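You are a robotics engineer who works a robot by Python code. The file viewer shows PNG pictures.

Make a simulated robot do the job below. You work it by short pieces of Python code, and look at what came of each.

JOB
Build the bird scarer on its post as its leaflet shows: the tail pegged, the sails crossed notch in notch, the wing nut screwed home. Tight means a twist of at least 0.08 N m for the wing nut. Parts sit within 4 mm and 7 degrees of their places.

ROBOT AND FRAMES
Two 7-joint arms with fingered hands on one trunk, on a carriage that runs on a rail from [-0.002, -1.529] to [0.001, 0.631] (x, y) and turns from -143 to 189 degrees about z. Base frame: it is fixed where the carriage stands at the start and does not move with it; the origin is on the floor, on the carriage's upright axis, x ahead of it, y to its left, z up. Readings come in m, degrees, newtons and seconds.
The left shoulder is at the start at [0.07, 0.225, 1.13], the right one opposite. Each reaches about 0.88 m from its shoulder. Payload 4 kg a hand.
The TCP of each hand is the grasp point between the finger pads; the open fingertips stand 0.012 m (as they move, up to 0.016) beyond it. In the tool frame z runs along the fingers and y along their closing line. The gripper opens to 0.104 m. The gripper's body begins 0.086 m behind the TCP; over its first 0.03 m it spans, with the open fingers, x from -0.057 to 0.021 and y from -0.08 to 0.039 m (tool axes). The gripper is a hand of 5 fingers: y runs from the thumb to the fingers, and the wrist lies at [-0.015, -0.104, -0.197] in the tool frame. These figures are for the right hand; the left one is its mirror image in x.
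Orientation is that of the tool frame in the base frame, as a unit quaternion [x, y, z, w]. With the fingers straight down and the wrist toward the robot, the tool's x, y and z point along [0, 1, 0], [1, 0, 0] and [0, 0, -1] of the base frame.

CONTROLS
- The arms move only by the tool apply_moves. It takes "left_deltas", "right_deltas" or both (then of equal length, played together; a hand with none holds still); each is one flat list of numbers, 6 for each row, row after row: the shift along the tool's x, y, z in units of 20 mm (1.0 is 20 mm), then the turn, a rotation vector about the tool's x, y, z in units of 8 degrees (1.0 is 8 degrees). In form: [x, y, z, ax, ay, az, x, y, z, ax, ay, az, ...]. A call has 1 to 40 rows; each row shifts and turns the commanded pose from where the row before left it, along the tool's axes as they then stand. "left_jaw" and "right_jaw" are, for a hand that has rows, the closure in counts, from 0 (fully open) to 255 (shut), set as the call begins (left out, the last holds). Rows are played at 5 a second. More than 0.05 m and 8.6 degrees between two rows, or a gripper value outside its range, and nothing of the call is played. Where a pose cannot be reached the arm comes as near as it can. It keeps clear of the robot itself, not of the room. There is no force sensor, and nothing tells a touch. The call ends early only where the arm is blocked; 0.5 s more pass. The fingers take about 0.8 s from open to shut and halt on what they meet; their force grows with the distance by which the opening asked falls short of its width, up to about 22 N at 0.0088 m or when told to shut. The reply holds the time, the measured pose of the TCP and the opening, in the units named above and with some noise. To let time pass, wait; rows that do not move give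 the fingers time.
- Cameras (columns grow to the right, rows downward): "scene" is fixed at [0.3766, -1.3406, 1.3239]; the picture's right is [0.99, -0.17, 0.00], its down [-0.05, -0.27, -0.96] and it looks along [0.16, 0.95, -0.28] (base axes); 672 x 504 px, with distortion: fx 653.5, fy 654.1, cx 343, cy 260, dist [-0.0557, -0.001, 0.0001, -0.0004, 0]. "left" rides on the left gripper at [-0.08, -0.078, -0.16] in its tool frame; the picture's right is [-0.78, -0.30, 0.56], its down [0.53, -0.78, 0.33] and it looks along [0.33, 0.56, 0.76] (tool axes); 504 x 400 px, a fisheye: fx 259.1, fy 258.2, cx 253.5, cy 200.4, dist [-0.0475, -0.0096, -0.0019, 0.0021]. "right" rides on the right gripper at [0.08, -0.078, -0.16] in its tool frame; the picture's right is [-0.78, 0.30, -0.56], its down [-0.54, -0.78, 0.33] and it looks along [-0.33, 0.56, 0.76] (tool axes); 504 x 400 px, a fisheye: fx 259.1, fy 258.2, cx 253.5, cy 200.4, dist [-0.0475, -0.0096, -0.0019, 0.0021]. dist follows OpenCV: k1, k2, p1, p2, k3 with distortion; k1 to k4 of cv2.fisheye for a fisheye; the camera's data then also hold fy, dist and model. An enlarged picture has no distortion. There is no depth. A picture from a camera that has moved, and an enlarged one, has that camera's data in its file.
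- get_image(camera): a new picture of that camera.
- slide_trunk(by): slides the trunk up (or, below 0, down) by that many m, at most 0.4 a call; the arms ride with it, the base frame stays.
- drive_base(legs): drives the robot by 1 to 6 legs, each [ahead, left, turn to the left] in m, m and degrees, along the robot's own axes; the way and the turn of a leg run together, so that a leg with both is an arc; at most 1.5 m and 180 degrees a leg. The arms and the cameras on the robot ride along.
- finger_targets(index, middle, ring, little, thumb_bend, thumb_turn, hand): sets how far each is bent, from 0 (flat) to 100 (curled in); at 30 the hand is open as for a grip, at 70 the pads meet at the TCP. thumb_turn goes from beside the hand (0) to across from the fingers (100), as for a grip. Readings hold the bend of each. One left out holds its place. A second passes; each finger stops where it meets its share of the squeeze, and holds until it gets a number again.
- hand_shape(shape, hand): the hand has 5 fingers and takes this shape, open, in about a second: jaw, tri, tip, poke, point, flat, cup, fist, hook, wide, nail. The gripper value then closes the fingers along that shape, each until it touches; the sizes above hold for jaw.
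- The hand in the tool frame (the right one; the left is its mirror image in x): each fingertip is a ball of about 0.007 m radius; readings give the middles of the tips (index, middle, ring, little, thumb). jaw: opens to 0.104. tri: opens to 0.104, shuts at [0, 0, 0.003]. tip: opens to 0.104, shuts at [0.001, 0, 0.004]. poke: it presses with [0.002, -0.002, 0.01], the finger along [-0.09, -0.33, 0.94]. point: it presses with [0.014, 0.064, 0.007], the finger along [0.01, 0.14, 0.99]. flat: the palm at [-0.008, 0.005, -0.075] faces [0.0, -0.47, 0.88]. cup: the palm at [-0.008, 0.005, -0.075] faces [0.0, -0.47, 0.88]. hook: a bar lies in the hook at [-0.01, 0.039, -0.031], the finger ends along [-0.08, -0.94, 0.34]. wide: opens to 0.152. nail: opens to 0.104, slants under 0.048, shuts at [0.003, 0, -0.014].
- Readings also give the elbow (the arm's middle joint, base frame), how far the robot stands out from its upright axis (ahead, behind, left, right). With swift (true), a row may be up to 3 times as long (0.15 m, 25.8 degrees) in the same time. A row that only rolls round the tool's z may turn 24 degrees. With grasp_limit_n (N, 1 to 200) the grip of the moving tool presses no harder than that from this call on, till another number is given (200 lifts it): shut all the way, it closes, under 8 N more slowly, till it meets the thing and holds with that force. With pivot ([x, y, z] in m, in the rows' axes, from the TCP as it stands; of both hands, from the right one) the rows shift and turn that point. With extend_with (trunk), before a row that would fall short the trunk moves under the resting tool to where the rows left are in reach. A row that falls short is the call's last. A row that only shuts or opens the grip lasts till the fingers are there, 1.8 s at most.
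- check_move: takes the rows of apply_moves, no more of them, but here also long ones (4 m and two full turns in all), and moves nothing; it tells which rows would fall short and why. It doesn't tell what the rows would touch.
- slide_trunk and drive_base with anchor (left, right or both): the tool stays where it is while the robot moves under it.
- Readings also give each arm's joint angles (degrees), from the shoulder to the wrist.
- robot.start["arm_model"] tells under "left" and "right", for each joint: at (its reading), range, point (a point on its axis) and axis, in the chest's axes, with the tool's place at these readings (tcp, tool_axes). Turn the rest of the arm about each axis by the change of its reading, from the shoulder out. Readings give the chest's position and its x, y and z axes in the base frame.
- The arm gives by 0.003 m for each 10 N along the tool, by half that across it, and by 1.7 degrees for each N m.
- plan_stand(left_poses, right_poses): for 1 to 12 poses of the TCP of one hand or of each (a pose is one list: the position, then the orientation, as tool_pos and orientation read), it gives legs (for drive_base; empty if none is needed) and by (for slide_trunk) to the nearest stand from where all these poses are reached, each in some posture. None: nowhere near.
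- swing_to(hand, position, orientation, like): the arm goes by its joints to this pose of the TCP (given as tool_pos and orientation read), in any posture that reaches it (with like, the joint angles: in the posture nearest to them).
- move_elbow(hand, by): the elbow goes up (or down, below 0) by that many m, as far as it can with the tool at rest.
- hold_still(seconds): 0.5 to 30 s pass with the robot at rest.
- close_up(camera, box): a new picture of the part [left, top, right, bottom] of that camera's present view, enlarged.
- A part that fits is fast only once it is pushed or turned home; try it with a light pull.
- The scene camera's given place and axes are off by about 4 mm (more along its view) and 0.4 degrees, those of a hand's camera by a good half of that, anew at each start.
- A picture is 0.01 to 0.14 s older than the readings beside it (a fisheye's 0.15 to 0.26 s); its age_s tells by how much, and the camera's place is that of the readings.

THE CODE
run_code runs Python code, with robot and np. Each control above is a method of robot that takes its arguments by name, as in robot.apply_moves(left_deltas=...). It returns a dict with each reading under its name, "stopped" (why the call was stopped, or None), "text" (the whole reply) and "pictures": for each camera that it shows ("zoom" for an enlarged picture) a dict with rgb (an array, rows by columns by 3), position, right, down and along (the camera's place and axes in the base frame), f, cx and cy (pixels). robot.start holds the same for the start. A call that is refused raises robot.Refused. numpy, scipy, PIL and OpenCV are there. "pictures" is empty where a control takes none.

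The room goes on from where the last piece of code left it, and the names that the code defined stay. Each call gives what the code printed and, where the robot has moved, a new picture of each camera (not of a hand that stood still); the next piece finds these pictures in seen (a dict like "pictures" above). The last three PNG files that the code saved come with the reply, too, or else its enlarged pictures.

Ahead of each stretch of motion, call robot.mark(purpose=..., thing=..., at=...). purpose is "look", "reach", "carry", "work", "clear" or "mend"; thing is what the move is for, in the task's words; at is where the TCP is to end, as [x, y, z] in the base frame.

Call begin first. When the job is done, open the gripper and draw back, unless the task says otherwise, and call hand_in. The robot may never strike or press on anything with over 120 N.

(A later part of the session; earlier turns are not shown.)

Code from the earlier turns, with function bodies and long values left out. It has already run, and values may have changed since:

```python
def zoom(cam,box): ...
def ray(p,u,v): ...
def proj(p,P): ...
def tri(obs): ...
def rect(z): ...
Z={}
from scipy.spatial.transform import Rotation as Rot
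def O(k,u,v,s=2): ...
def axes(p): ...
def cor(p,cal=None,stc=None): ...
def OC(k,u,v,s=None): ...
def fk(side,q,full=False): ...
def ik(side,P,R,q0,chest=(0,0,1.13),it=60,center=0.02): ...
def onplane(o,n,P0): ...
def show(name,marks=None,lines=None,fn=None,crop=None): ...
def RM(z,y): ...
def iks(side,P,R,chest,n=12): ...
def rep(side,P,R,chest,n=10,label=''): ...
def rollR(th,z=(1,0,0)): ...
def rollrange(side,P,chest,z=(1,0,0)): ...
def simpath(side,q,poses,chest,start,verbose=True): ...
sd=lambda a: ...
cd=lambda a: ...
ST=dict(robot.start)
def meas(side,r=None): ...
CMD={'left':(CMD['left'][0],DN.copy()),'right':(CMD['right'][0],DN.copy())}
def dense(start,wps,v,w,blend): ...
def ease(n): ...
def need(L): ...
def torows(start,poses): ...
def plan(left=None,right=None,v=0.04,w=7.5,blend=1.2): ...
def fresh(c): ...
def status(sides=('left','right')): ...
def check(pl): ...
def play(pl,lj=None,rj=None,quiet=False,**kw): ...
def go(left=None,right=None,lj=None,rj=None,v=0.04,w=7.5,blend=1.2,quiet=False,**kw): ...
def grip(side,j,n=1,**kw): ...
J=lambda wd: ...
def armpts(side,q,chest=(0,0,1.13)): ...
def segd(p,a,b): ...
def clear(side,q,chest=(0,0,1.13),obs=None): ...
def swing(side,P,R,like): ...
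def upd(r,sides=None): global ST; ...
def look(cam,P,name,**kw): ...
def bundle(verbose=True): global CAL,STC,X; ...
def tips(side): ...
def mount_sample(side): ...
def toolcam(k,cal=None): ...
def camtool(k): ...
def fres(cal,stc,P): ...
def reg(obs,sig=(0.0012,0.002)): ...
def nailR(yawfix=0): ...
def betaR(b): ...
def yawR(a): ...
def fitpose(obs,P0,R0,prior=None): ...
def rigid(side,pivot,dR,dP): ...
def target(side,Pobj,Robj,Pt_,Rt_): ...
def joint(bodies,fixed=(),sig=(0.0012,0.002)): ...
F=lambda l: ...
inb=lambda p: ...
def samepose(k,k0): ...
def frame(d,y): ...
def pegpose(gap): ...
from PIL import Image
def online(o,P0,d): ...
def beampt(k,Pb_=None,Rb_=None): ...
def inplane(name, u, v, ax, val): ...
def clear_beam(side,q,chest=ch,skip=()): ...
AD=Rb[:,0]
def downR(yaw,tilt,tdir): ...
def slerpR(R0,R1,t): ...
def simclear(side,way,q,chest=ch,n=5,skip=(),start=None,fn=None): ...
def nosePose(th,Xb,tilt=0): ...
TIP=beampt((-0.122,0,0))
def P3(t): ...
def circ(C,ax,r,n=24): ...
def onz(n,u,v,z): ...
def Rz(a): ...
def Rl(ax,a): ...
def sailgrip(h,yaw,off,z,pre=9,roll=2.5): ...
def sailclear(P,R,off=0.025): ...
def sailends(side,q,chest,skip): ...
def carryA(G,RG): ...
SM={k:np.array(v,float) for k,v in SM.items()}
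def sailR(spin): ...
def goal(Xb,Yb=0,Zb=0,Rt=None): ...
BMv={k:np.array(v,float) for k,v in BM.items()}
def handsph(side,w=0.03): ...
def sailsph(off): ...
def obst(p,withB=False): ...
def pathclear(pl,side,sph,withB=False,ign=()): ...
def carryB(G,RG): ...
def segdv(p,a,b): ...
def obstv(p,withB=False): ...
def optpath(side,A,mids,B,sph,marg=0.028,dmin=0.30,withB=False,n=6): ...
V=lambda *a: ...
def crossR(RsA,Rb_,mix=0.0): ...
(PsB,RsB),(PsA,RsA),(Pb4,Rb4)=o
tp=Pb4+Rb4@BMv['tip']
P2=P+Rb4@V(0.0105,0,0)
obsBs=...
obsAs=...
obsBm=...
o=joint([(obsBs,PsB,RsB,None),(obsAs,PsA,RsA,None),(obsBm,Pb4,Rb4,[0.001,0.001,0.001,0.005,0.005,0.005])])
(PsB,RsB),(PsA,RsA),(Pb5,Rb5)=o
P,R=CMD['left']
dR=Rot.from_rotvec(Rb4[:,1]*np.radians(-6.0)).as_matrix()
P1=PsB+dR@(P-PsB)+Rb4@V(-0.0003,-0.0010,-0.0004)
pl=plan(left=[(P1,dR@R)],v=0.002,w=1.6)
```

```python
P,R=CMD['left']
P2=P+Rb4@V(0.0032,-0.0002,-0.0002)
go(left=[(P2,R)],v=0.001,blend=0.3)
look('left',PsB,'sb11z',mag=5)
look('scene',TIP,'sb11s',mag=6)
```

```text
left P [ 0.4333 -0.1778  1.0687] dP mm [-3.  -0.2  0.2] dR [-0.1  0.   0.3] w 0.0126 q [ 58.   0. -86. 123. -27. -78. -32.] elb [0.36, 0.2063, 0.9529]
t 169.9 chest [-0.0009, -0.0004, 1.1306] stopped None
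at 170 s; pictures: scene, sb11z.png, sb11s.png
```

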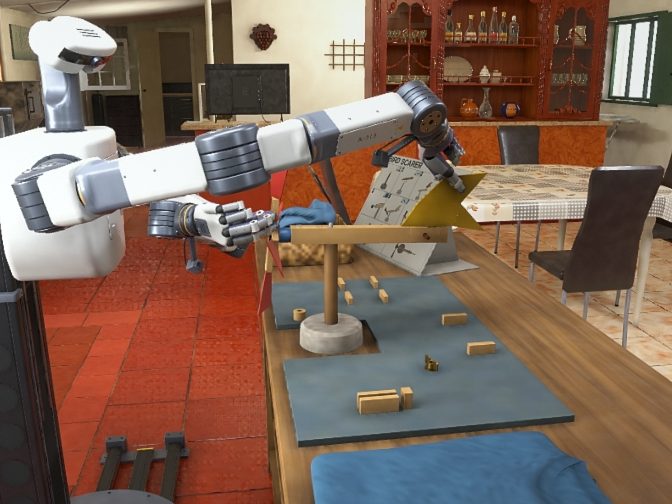

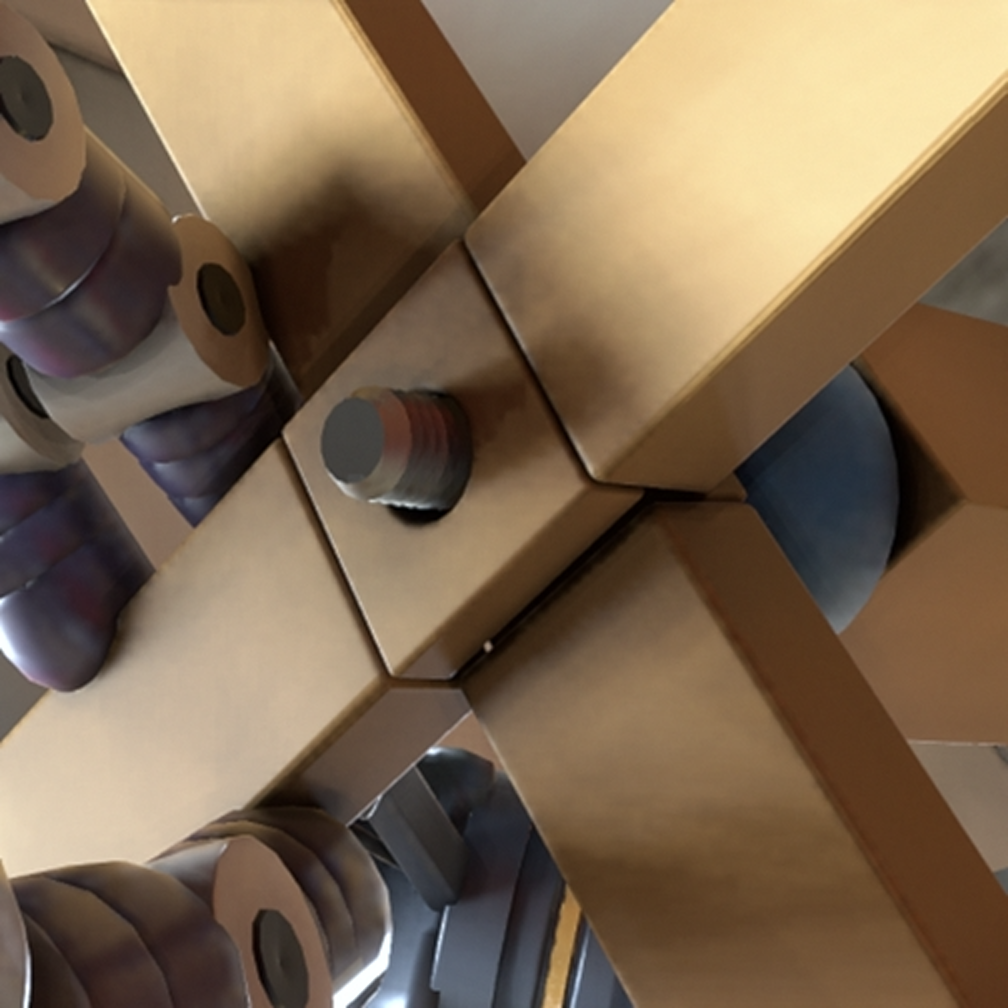

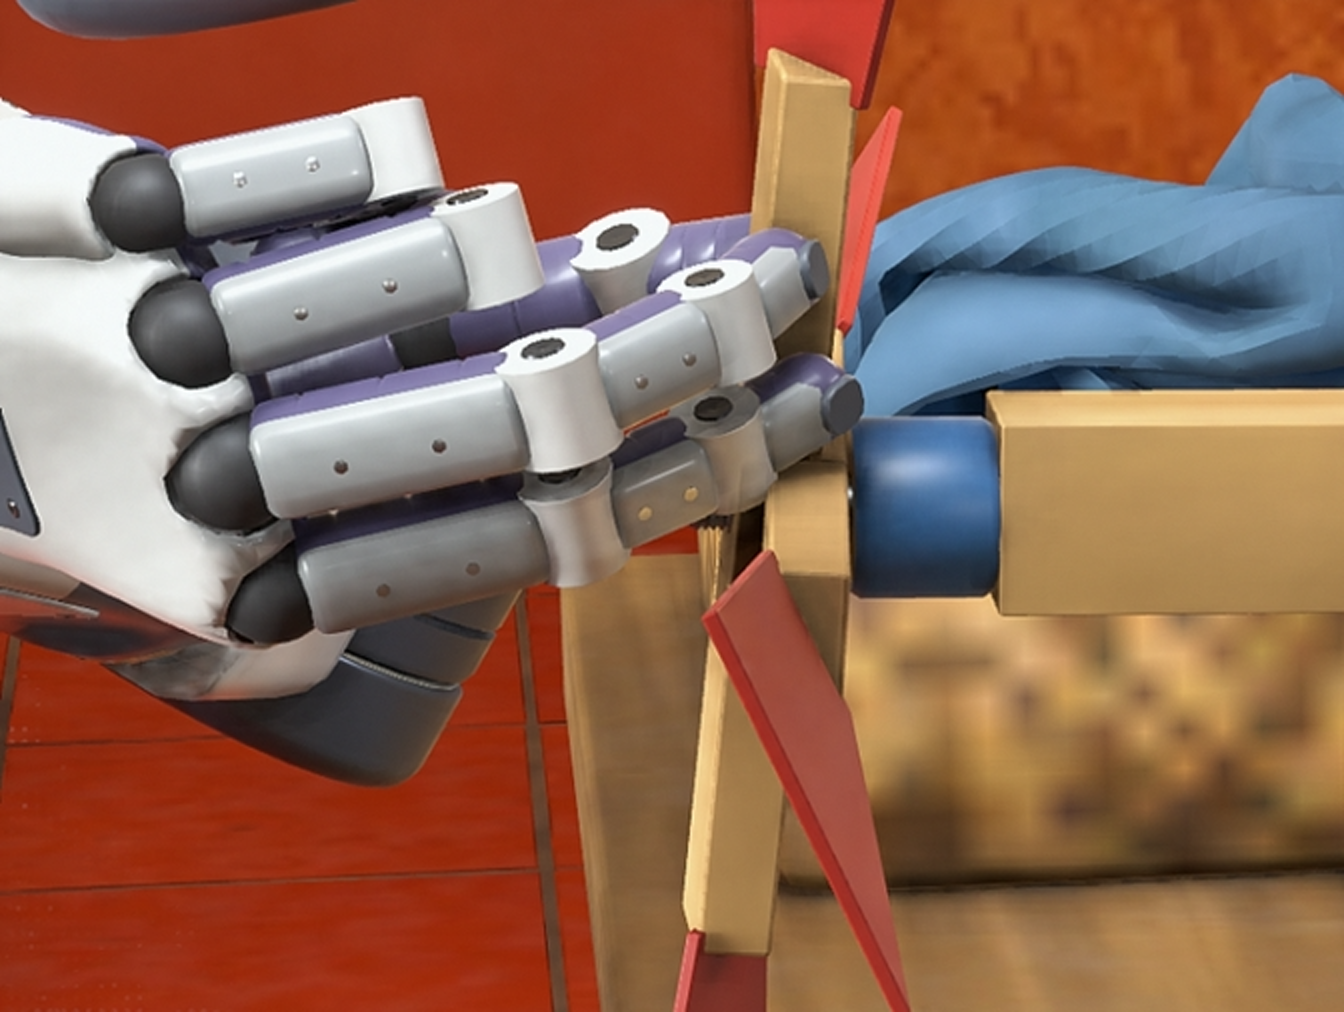

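```python
from PIL import ImageEnhance
def cropv(name,box,fn,s=3,g=0.6):
    im=Z[name]['im'][box[1]:box[3],box[0]:box[2]].astype(float)/255
    im=(im**g*255).astype(np.uint8)
    Image.fromarray(im).resize((im.shape[1]*s,im.shape[0]*s),Image.LANCZOS).save(fn)
cropv('sb10z',(440,380,860,740),'/tmp/c1.png')
cropv('sb11z',(430,380,850,740),'/tmp/c2.png')
cropv('sb11s',(640,300,940,640),'/tmp/c3.png',s=4)
print(ST['left_fingertips'])
```

```text
[[-0.0097, 0.01, 0.0037], [0.011, 0.0076, 0.0049], [0.0247, -0.0037, -0.065], [0.0364, -0.0052, -0.0699], [0.0008, -0.0219, 0.0033]]
at 170 s; pictures: c1.png, c2.png, c3.png
```

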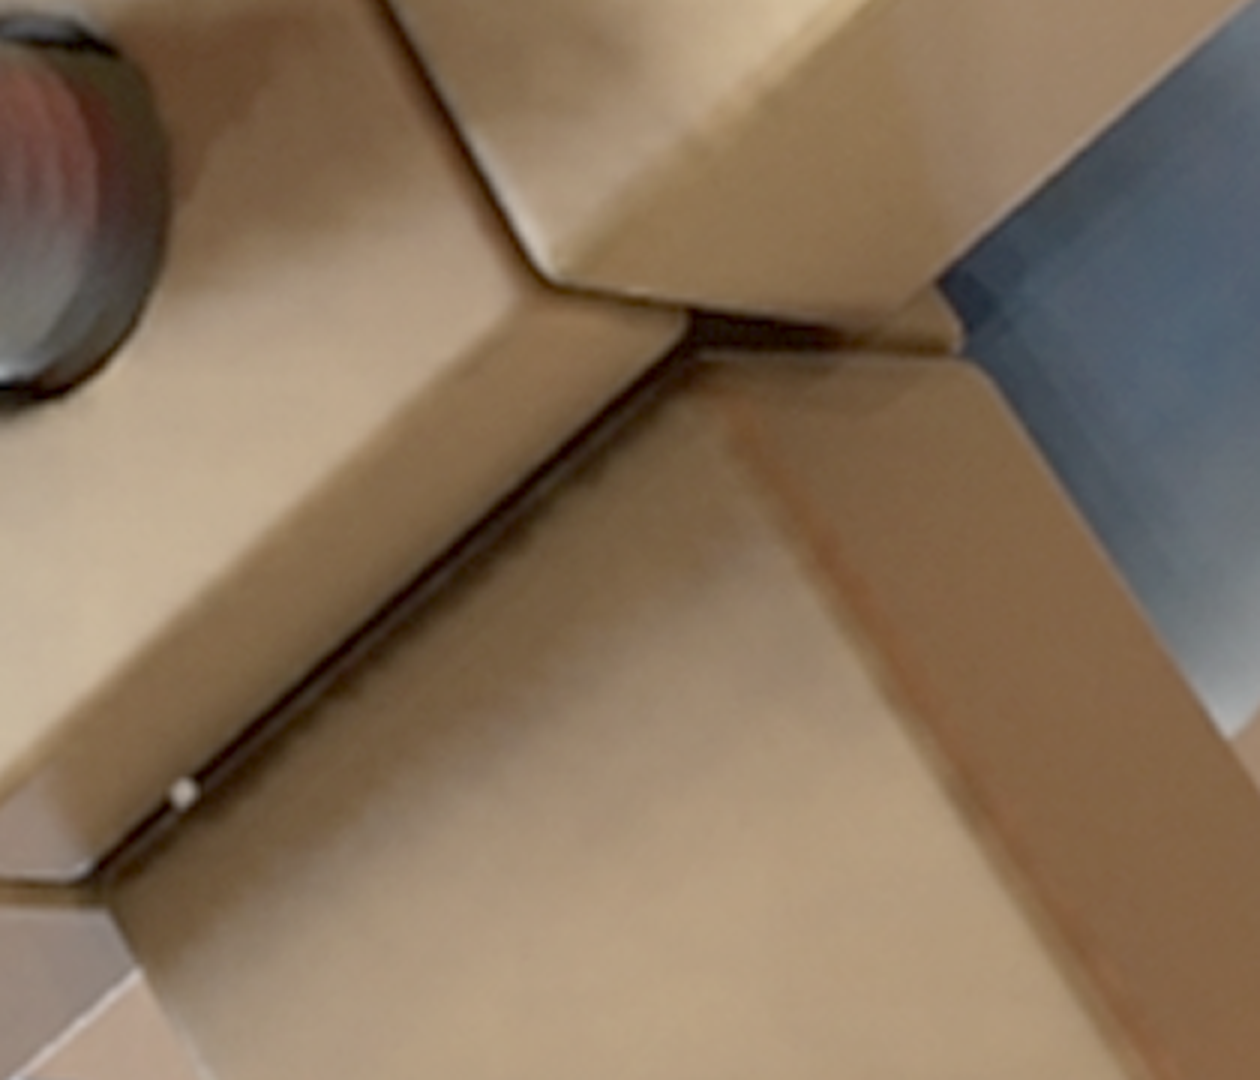

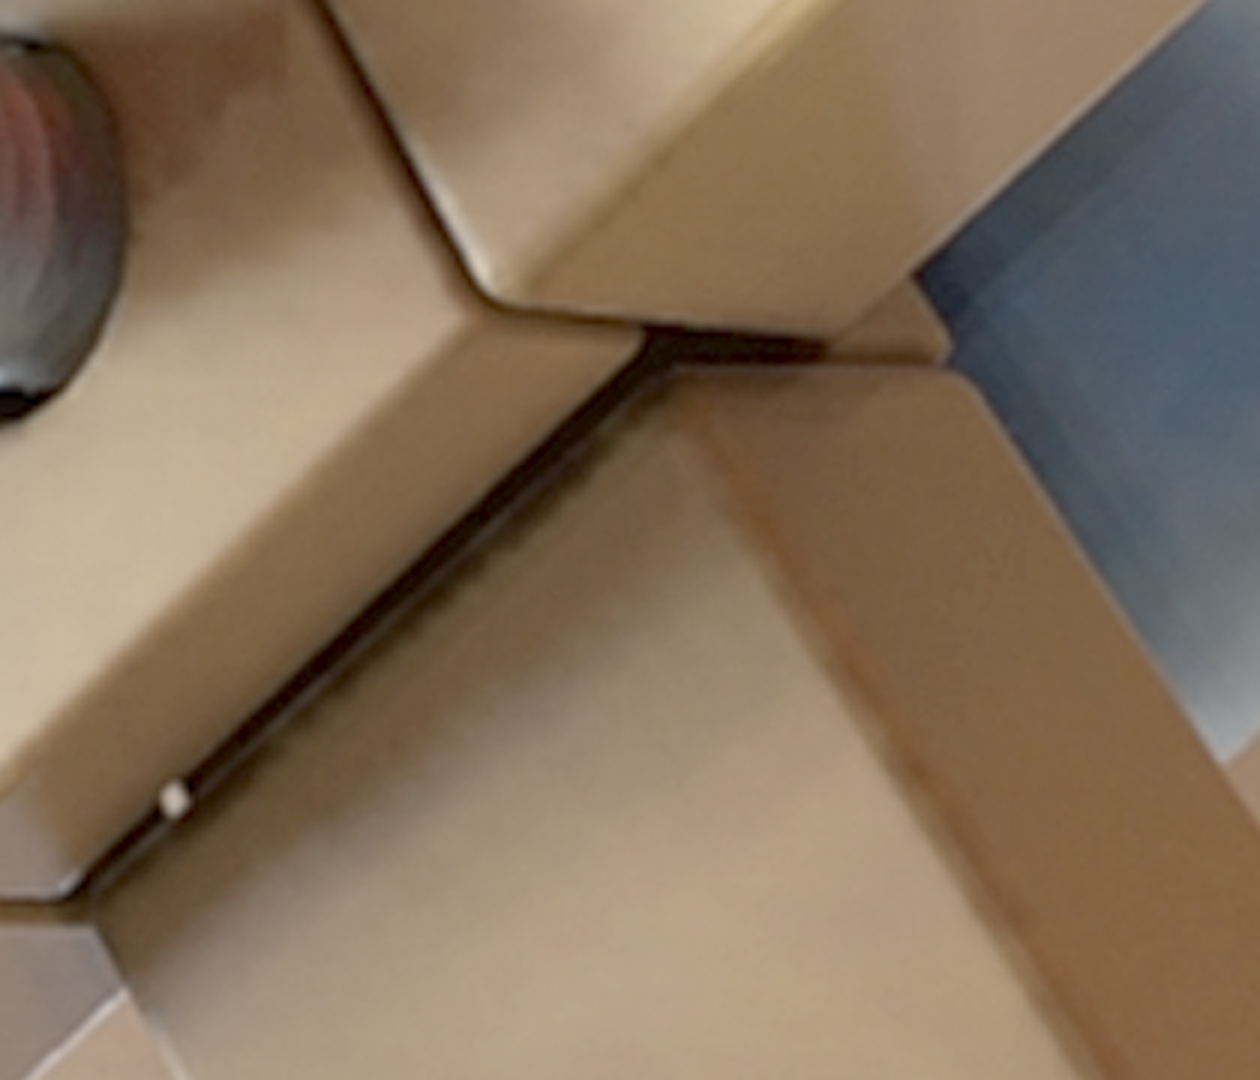

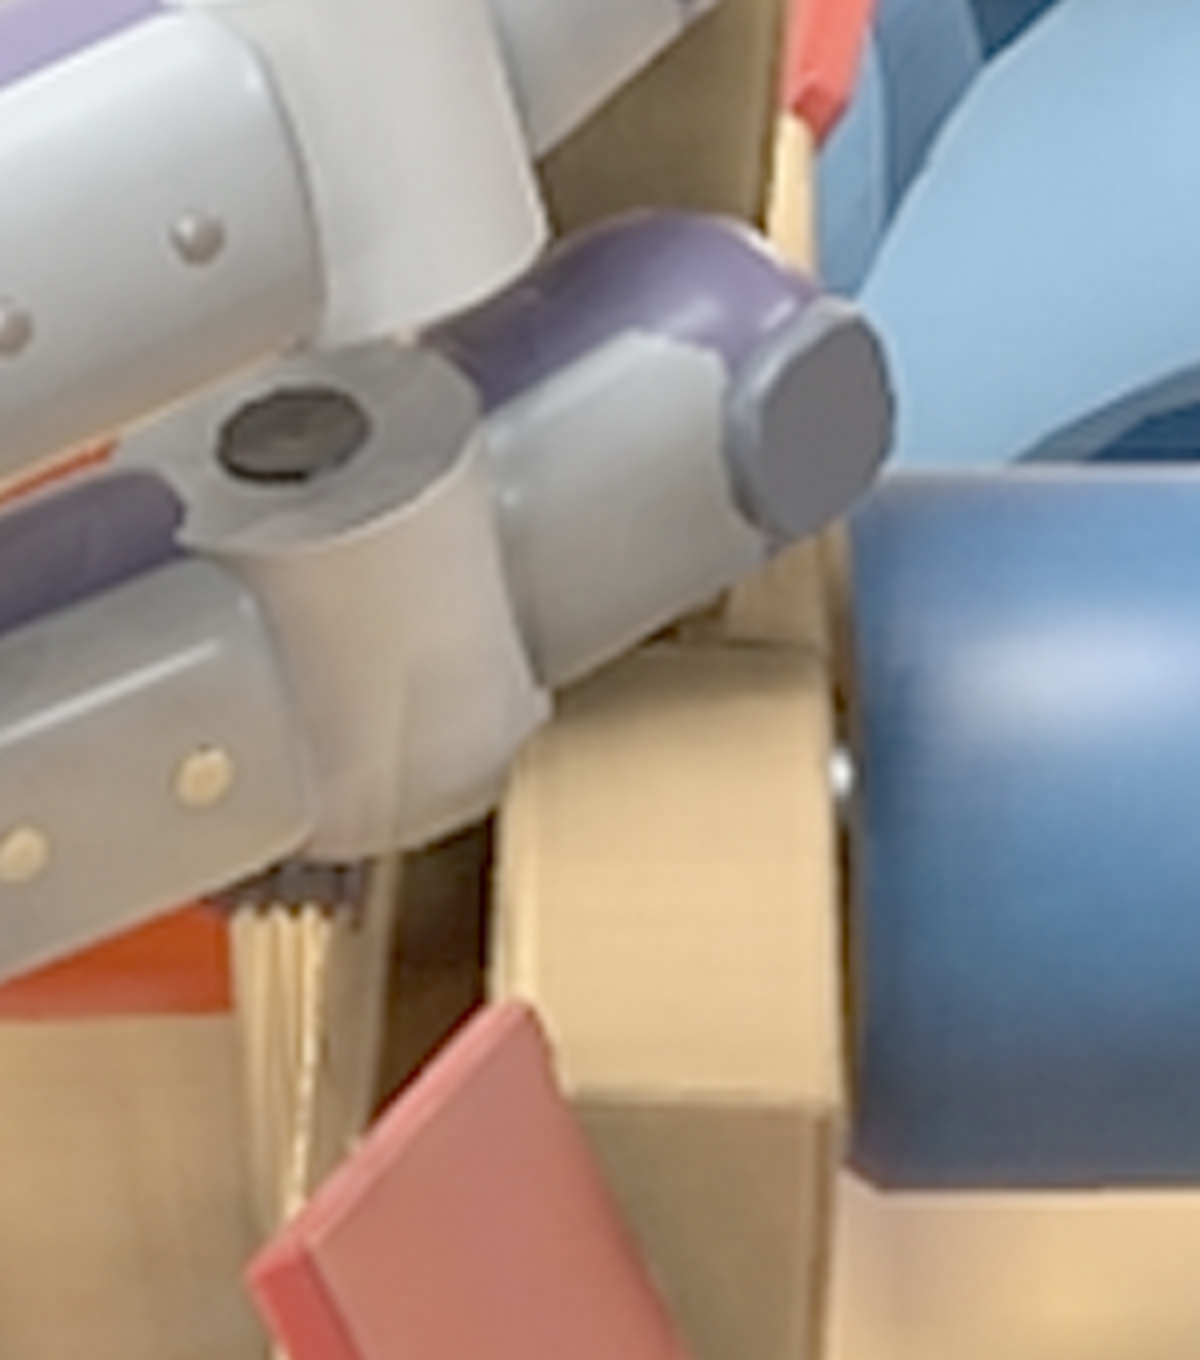

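```python
obsBs=[('sb11z',462,239,V(-.0115,-.0107,.0057)),('sb11z',594,480,V(-.0115,.0107,.0057)),('sb11z',281,432,V(.0115,-.0107,.0057)),('sb11z',391,680,V(.0115,.0107,.0057)),('sb11z',708,491,V(-.0118,.0107,-.0057)),
 ('sb11s',778,84,V(.0695,-.011,.006)),('sb11s',853,89,V(.0695,-.011,-.006)),('sb11s',769,953,V(-.0695,-.011,-.006))]
obsAs=[('sb11z',462,688,V(.0118,-.0107,.0057)),('sb11z',655,506,V(.0118,.0107,.0057)),('sb11z',751,504,V(.0118,.0107,-.0057)),
 ('sb11s',704,617,SM['t3']),('sb11s',895,108,SM['t1']),('sb11s',848,463,V(-.0118,-.0107,-.0057)),('sb11s',849,576,V(-.0697,-.0107,-.0057))]
obsBm=[('sb11z',351,441,BMv['tip']),('sb11z',966,503,V(-.0742,.0112,-.0142)),('sb11s',1003,426,BMv['nnt']),('sb11s',1001,613,BMv['nnb']),('sb11s',987,392,BMv['nft'])]
o=joint([(obsBs,PsB,RsB,None),(obsAs,PsA,RsA,None),(obsBm,Pb4,Rb4,[0.001,0.001,0.001,0.005,0.005,0.005])])
(PsB,RsB),(PsA,RsA),(Pb5,Rb5)=o
for n_,p,r in (('B',PsB,RsB),('A',PsA,RsA)):
    print(n_,np.round(Rb5.T@(p-Pb5)*1000,2)); print(np.round(Rb5.T@r,3))
print('B in A',np.round(RsA.T@(PsB-PsA)*1000,2),np.round(RsA.T@RsB,3))
for nm,l in [('low+',(-.0115,.011,-.006)),('low-',(-.0115,-.011,-.006)),('up+',(.0115,.011,-.006)),('up-',(.0115,-.011,-.006)),('hub low+',(-.0115,.011,0)),('hub low-',(-.0115,-.011,0)),('hub up+',(.0115,.011,0)),('hub up-',(.0115,-.011,0))]:
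    print(nm,np.round(RsA.T@(PsB+RsB@V(*l)-PsA)*1000,2))
t=tri([OC('sb11z',220,299),OC('sb11s',731,494)]); print(t, 'DIP bottom centre in A',np.round(RsA.T@(t[0]-PsA)*1000,1))
print([np.round(RsA.T@(t_-PsA)*1000,1) for t_ in tips('left')])
look('left',PsB,'sb11w',mag=2.4)
```

```text
res 0 sb11z (594, 480) [-0.6  4.1]
   res 0 sb11s (769, 953) [0.9 3.6]
   res 1 sb11z (462, 688) [-1.9 -3.4]
   res 1 sb11s (848, 463) [-4.   0.8]
pose [ 0.4355 -0.1697  1.0385] [  4.45 -83.17  -1.11]
pose [ 0.4409 -0.1705  1.0384] [-65.06 -64.57  67.19]
pose [ 0.5453 -0.1674  1.0346] [0.36 2.47 1.62]
   left82 [0.7 0.4 0.6] [ 0.07 -0.06  0.08]
B [-109.85    0.88   -0.8 ]
[[ 0.075 -0.008 -0.997]
 [-0.057  0.998 -0.013]
 [ 0.996  0.058  0.074]]
A [-104.48   -0.07   -0.63]
[[ 0.084 -0.042 -0.996]
 [ 0.996  0.047  0.082]
 [ 0.043 -0.998  0.045]]
B in A [0.48 0.44 5.42] [[-0.008  0.996 -0.093]
 [-0.999 -0.011 -0.033]
 [-0.034  0.093  0.995]]
low+ [12.08 12.02  0.87]
low- [-9.82 12.25 -1.18]
up+ [ 11.91 -10.97   0.09]
up- [-10.   -10.73  -1.96]
hub low+ [11.52 11.82  6.84]
hub low- [-10.38  12.05   4.79]
hub up+ [ 11.35 -11.17   6.06]
hub up- [-10.56 -10.93   4.01]
(array([ 0.429 , -0.1921,  1.0466]), array([0.0005, 0.0005])) DIP bottom centre in A [-21.9  -8.2  11.4]
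[array([-15.2, -21. ,   2.7]), array([-14.7, -41.2,   8. ]), array([ -8. , -33.6,  79.4]), array([ -7.9, -43.3,  87.7]), array([ 15.5, -33.3,   8.6])]
at 170 s; pictures: sb11w.png
```

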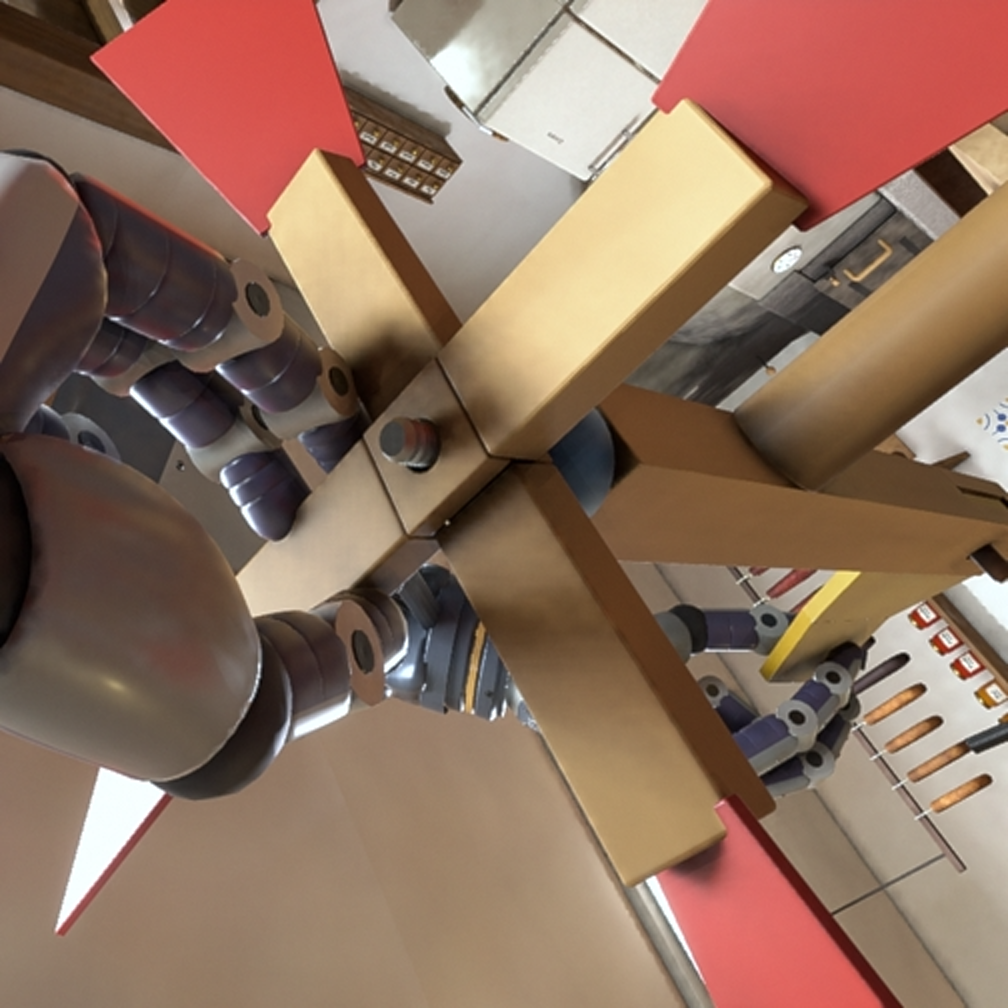

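```python
P,R=CMD['left']
robot.mark(purpose='mend',thing='second sail',at=[float(v) for v in P-AD*0.002])
go(left=[(P+Rb4@V(-0.002,0,0.0003),R)],v=0.0012,blend=0.3,quiet=True)
grip('left',J(0.04),grasp_limit_n=5)
print(ST['left_fingertips'])
look('left',PsB,'sb12z',mag=2.6)
look('scene',TIP,'sb12s',mag=6)
```

```text
left P [ 0.434  -0.1784  1.07  ] dP mm [-0.3 -0.8  1.1] dR [-0.1  0.   0.2] w 0.041 q [ 58.   0. -86. 123. -28. -78. -32.] elb [0.3607, 0.2087, 0.9512]
t 172.0 chest [0.0005, -0.0019, 1.13] stopped None
[[-0.0096, 0.0269, 0.0043], [0.0089, 0.0268, 0.004], [0.025, -0.0072, -0.0562], [0.0372, -0.0077, -0.0625], [-0.0005, -0.0284, 0.0037]]
at 172 s; pictures: scene, left, sb12z.png, sb12s.png
```

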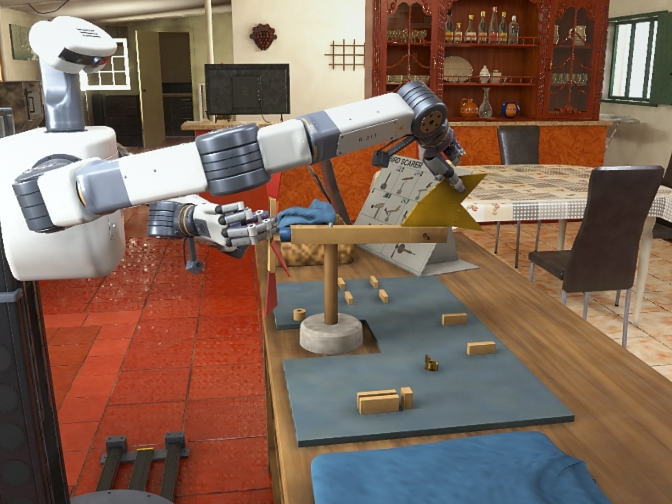

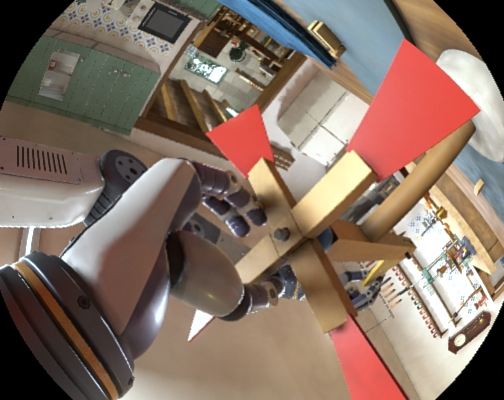

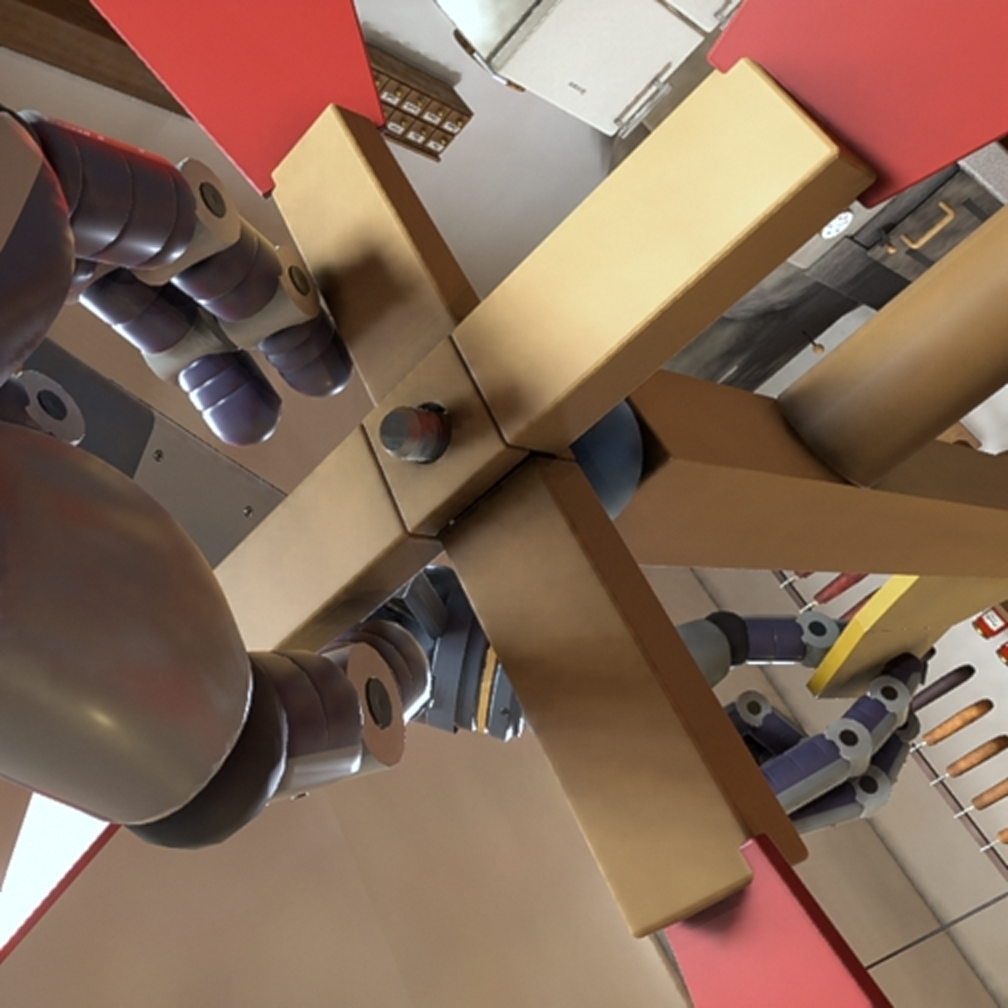

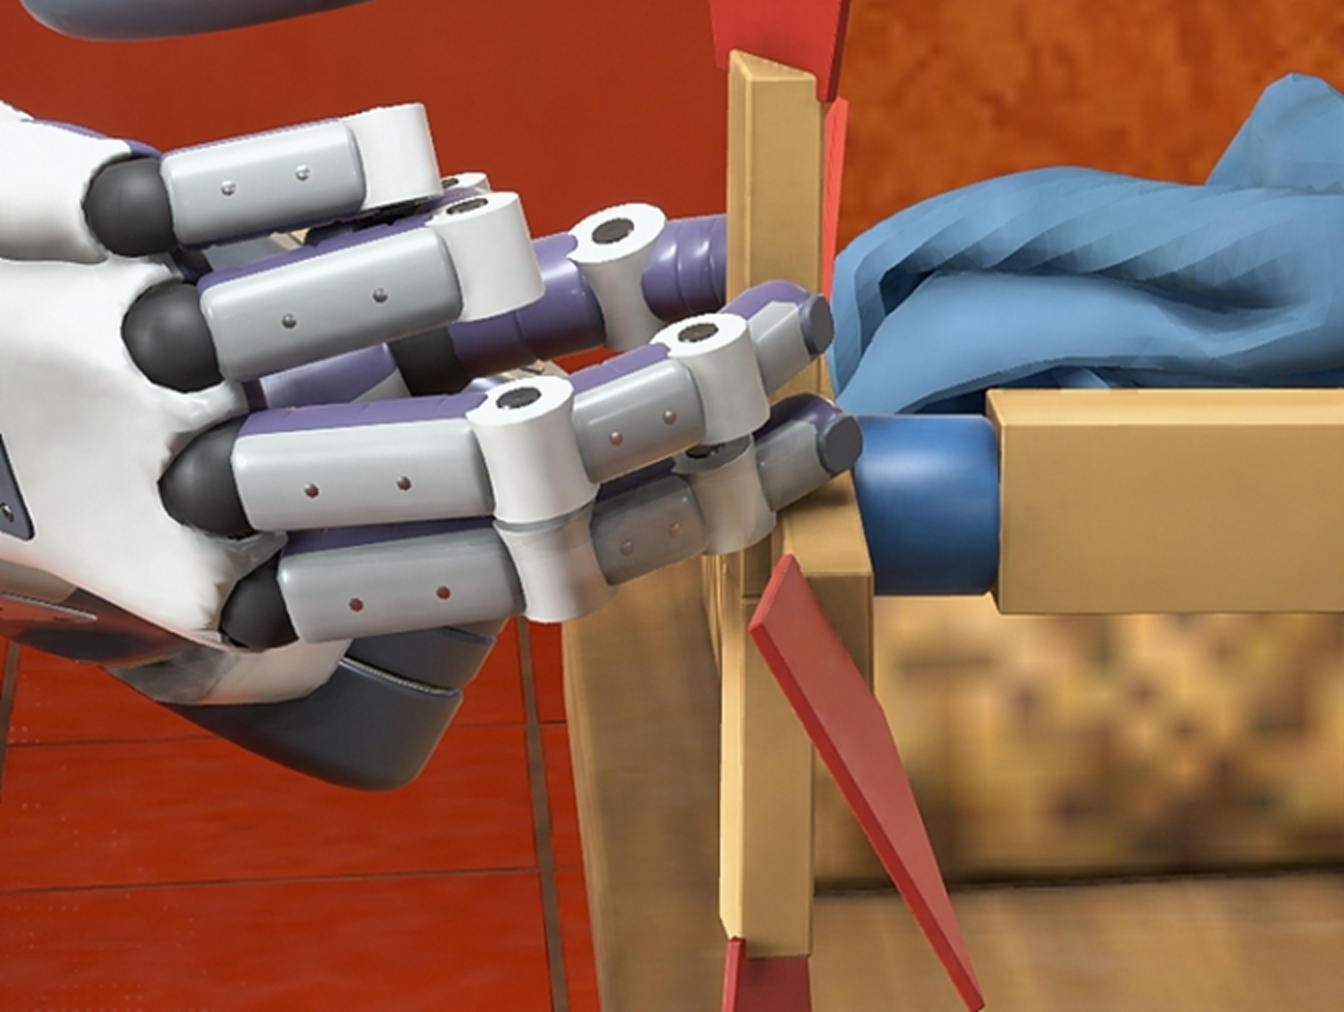

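```python
Pb,Rb=Pb4.copy(),Rb4.copy(); AD=Rb[:,0]; TIP=beampt((-0.122,0,0)); NOSE=beampt((-0.075,0,0)); HUB=beampt((-0.103,0,0))
print(Pb,TIP)
P,R=CMD['left']
RP=rollR(22,AD)
PP=beampt((-0.1335,0,0))+np.array([0,-0.001,-0.0005])
W=[(P-AD*0.024,R),(beampt((-0.143,-0.002,0.008)),slerpR(R,RP,0.7)),(beampt((-0.14,-0.001,0)),RP),(PP,RP)]
pl=plan(left=W,v=0.012,w=7.5,blend=0.8); check(pl)
pathclear(pl,'left',handsph('left',0.04),withB=True,ign=('trunk',))
```

```text
[ 0.5454 -0.1678  1.035 ] [ 0.4235 -0.1701  1.04  ]
every row is in reach
left fingertips at the last pose, as now bent (base frame): [[0.418, -0.19, 1.062], [0.418, -0.173, 1.068], [0.356, -0.147, 1.045], [0.35, -0.136, 1.049], [0.414, -0.161, 1.014]]
[ 0.428 -0.178  1.069] (-0.001, 'A', 0) wrist [ 0.23 -0.07  1.05] 0.347
[ 0.417 -0.178  1.069] (0.006, 'A', 0) wrist [ 0.22 -0.07  1.05] 0.342
[ 0.411 -0.178  1.068] (0.011, 'A', 0) wrist [ 0.22 -0.07  1.05] 0.34
[ 0.409 -0.177  1.066] (0.013, 'A', 0) wrist [ 0.21 -0.07  1.04] 0.343
[ 0.408 -0.176  1.063] (0.015, 'A', 11) wrist [ 0.21 -0.07  1.03] 0.347
[ 0.407 -0.176  1.061] (0.013, 'A', 11) wrist [ 0.21 -0.08  1.02] 0.352
[ 0.406 -0.175  1.058] (0.012, 'A', 11) wrist [ 0.21 -0.08  1.01] 0.358
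[ 0.405 -0.174  1.055] (0.012, 'A', 11) wrist [ 0.21 -0.08  1.  ] 0.365
[ 0.404 -0.173  1.052] (0.012, 'axle', 11) wrist [ 0.21 -0.09  0.99] 0.372
[ 0.403 -0.173  1.05 ] (0.013, 'axle', 11) wrist [ 0.21 -0.1   0.98] 0.38
[ 0.404 -0.172  1.047] (0.014, 'axle', 11) wrist [ 0.21 -0.1   0.97] 0.388
[ 0.404 -0.172  1.045] (0.014, 'B', 1) wrist [ 0.2  -0.11  0.97] 0.397
[ 0.406 -0.172  1.042] (0.012, 'B', 1) wrist [ 0.2  -0.12  0.96] 0.405
[ 0.408 -0.171  1.041] (0.009, 'B', 1) wrist [ 0.21 -0.12  0.96] 0.411
[ 0.412 -0.171  1.04 ] (0.005, 'B', 1) wrist [ 0.21 -0.12  0.96] 0.412
at 172 s; pictures: scene
```

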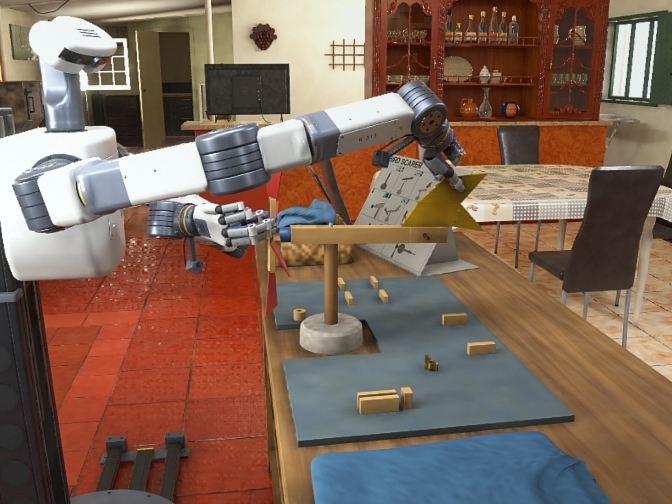

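```python
robot.mark(purpose='reach',thing='second sail (hub)',at=[float(v) for v in PP])
go(left=[(P-AD*0.024+np.array([0,0,0.001]),R)],v=0.012,quiet=True)
go(left=W[1:],lj=J(0.019),v=0.012,w=8,blend=0.8)
print(ST['left_fingertips'])
look('left',HUB-0.01*AD,'sb13z',mag=2.6)
look('scene',TIP,'sb13s',mag=6)
```

```text
left P [ 0.4119 -0.1721  1.0399] dP mm [-0.1 -0.8 -0.1] dR [ 0.  -0.2 -0.3] w 0.0198 q [ 35.  -5. -87. 110. -82. -77.  47.] elb [0.2642, 0.1771, 0.8537]
t 175.9 chest [0.0005, -0.0018, 1.1305] stopped None
[[-0.0094, 0.0165, 0.0043], [0.0091, 0.0161, 0.003], [0.025, -0.0072, -0.0564], [0.037, -0.0082, -0.0624], [0.0005, -0.0176, 0.0029]]
at 176 s; pictures: scene, left, sb13z.png, sb13s.png
```

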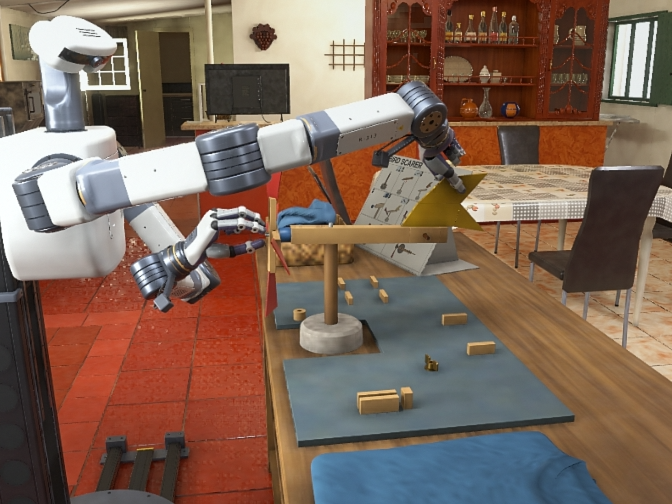

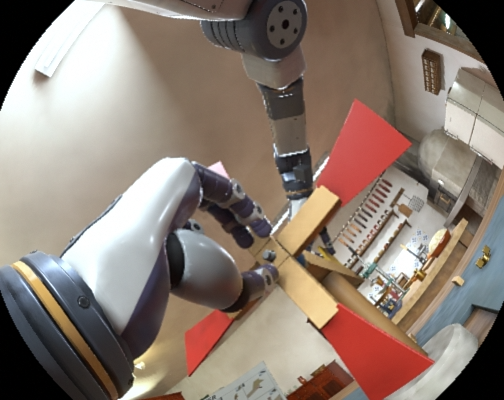

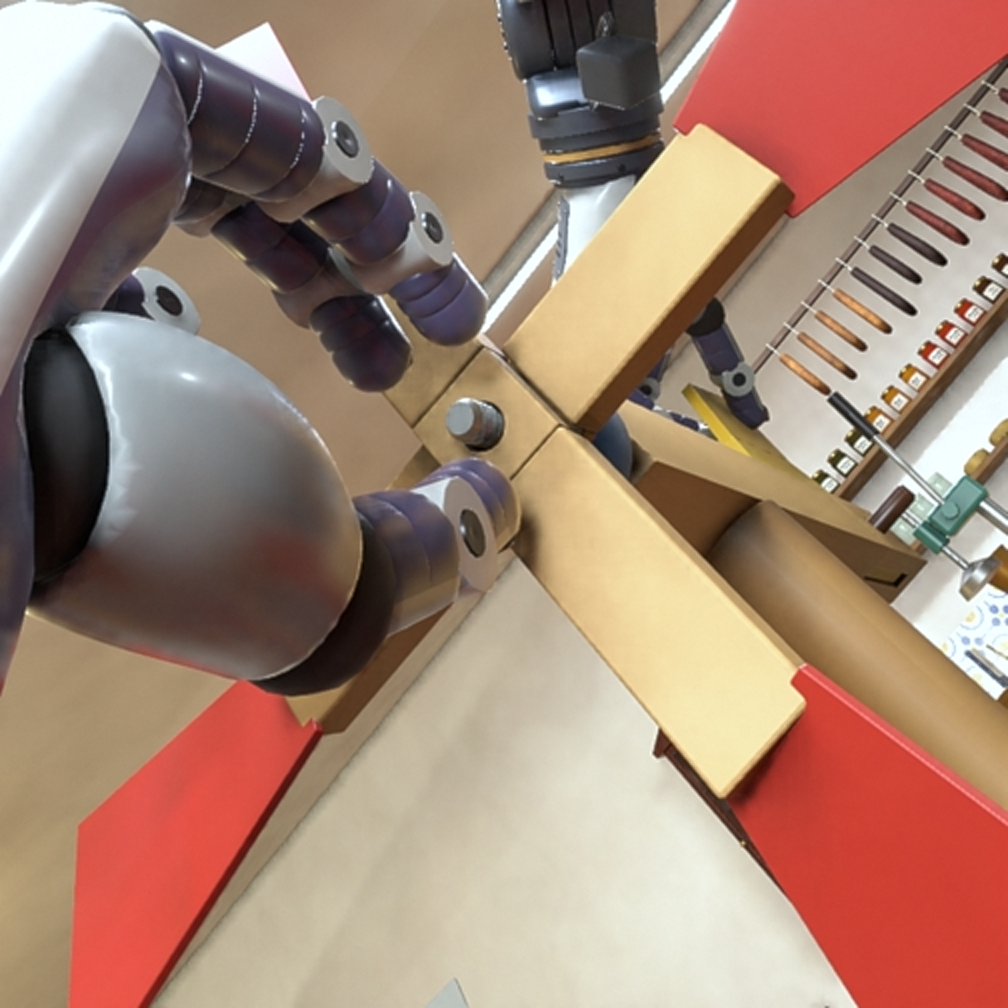

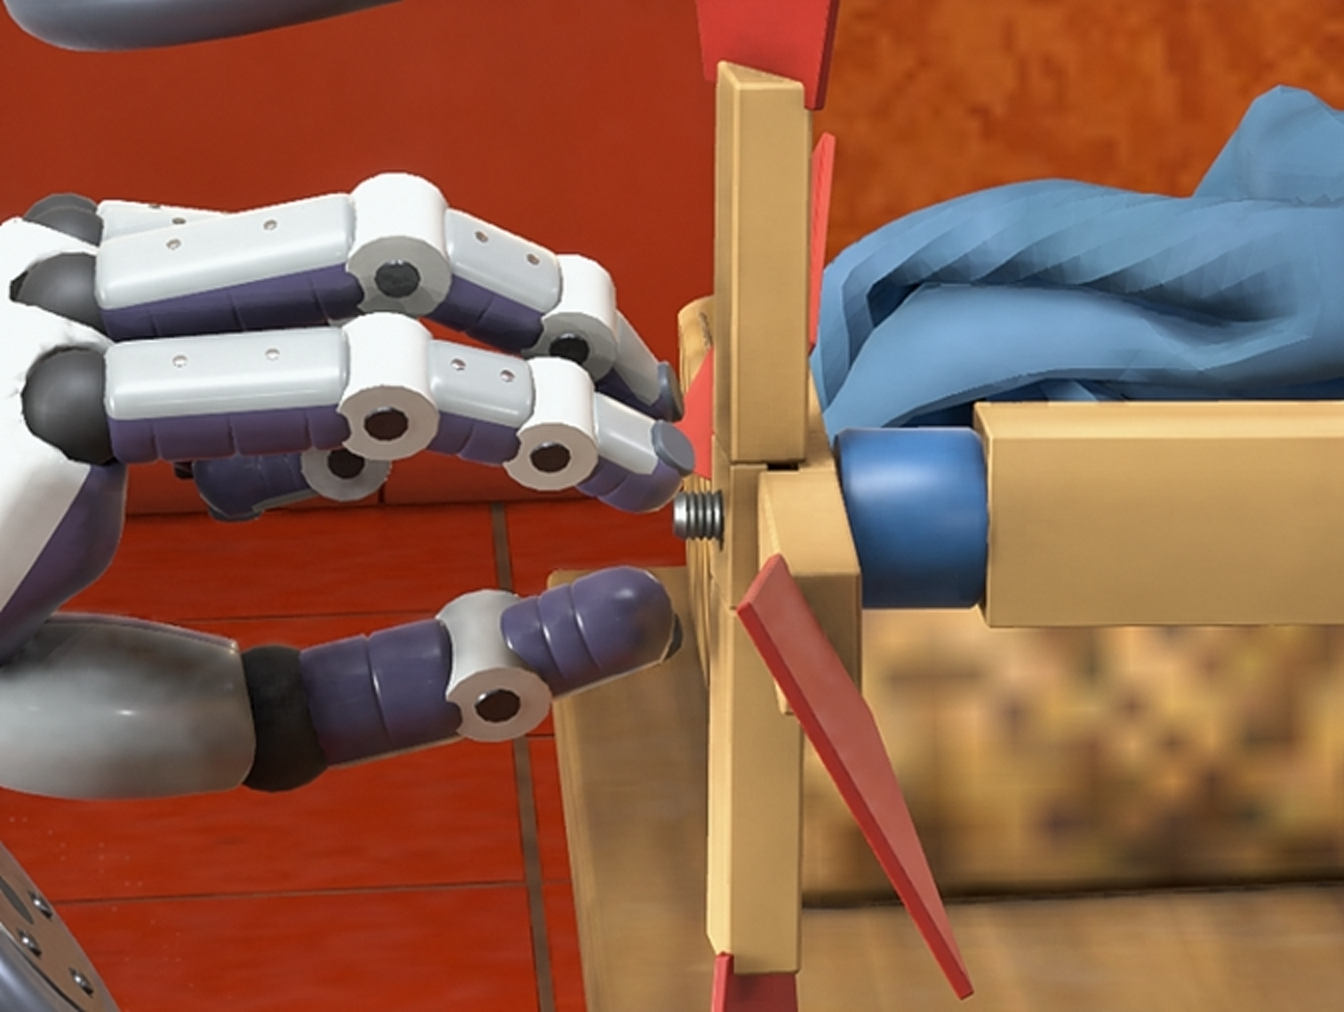

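```python
P,R=CMD['left']
P1=P+Rb@V(0.005,-0.0005,0.0005); P2=P1+AD*0.0048
robot.mark(purpose='work',thing='second sail',at=[float(v) for v in P2])
go(left=[(P1,R),(P2,R)],v=0.002,blend=0.3)
look('left',HUB-0.01*AD,'sb14z',mag=4)
look('scene',TIP,'sb14s',mag=6)
```

```text
left P [ 0.4225 -0.1709  1.0409] dP mm [0.6 0.7 0.8] dR [ 0.2 -0.2 -0.1] w 0.0198 q [ 36.  -4. -86. 109. -81. -76.  47.] elb [0.2703, 0.1847, 0.8585]
t 177.7 chest [0.0004, -0.0019, 1.1305] stopped None
at 178 s; pictures: scene, left, sb14z.png, sb14s.png
```

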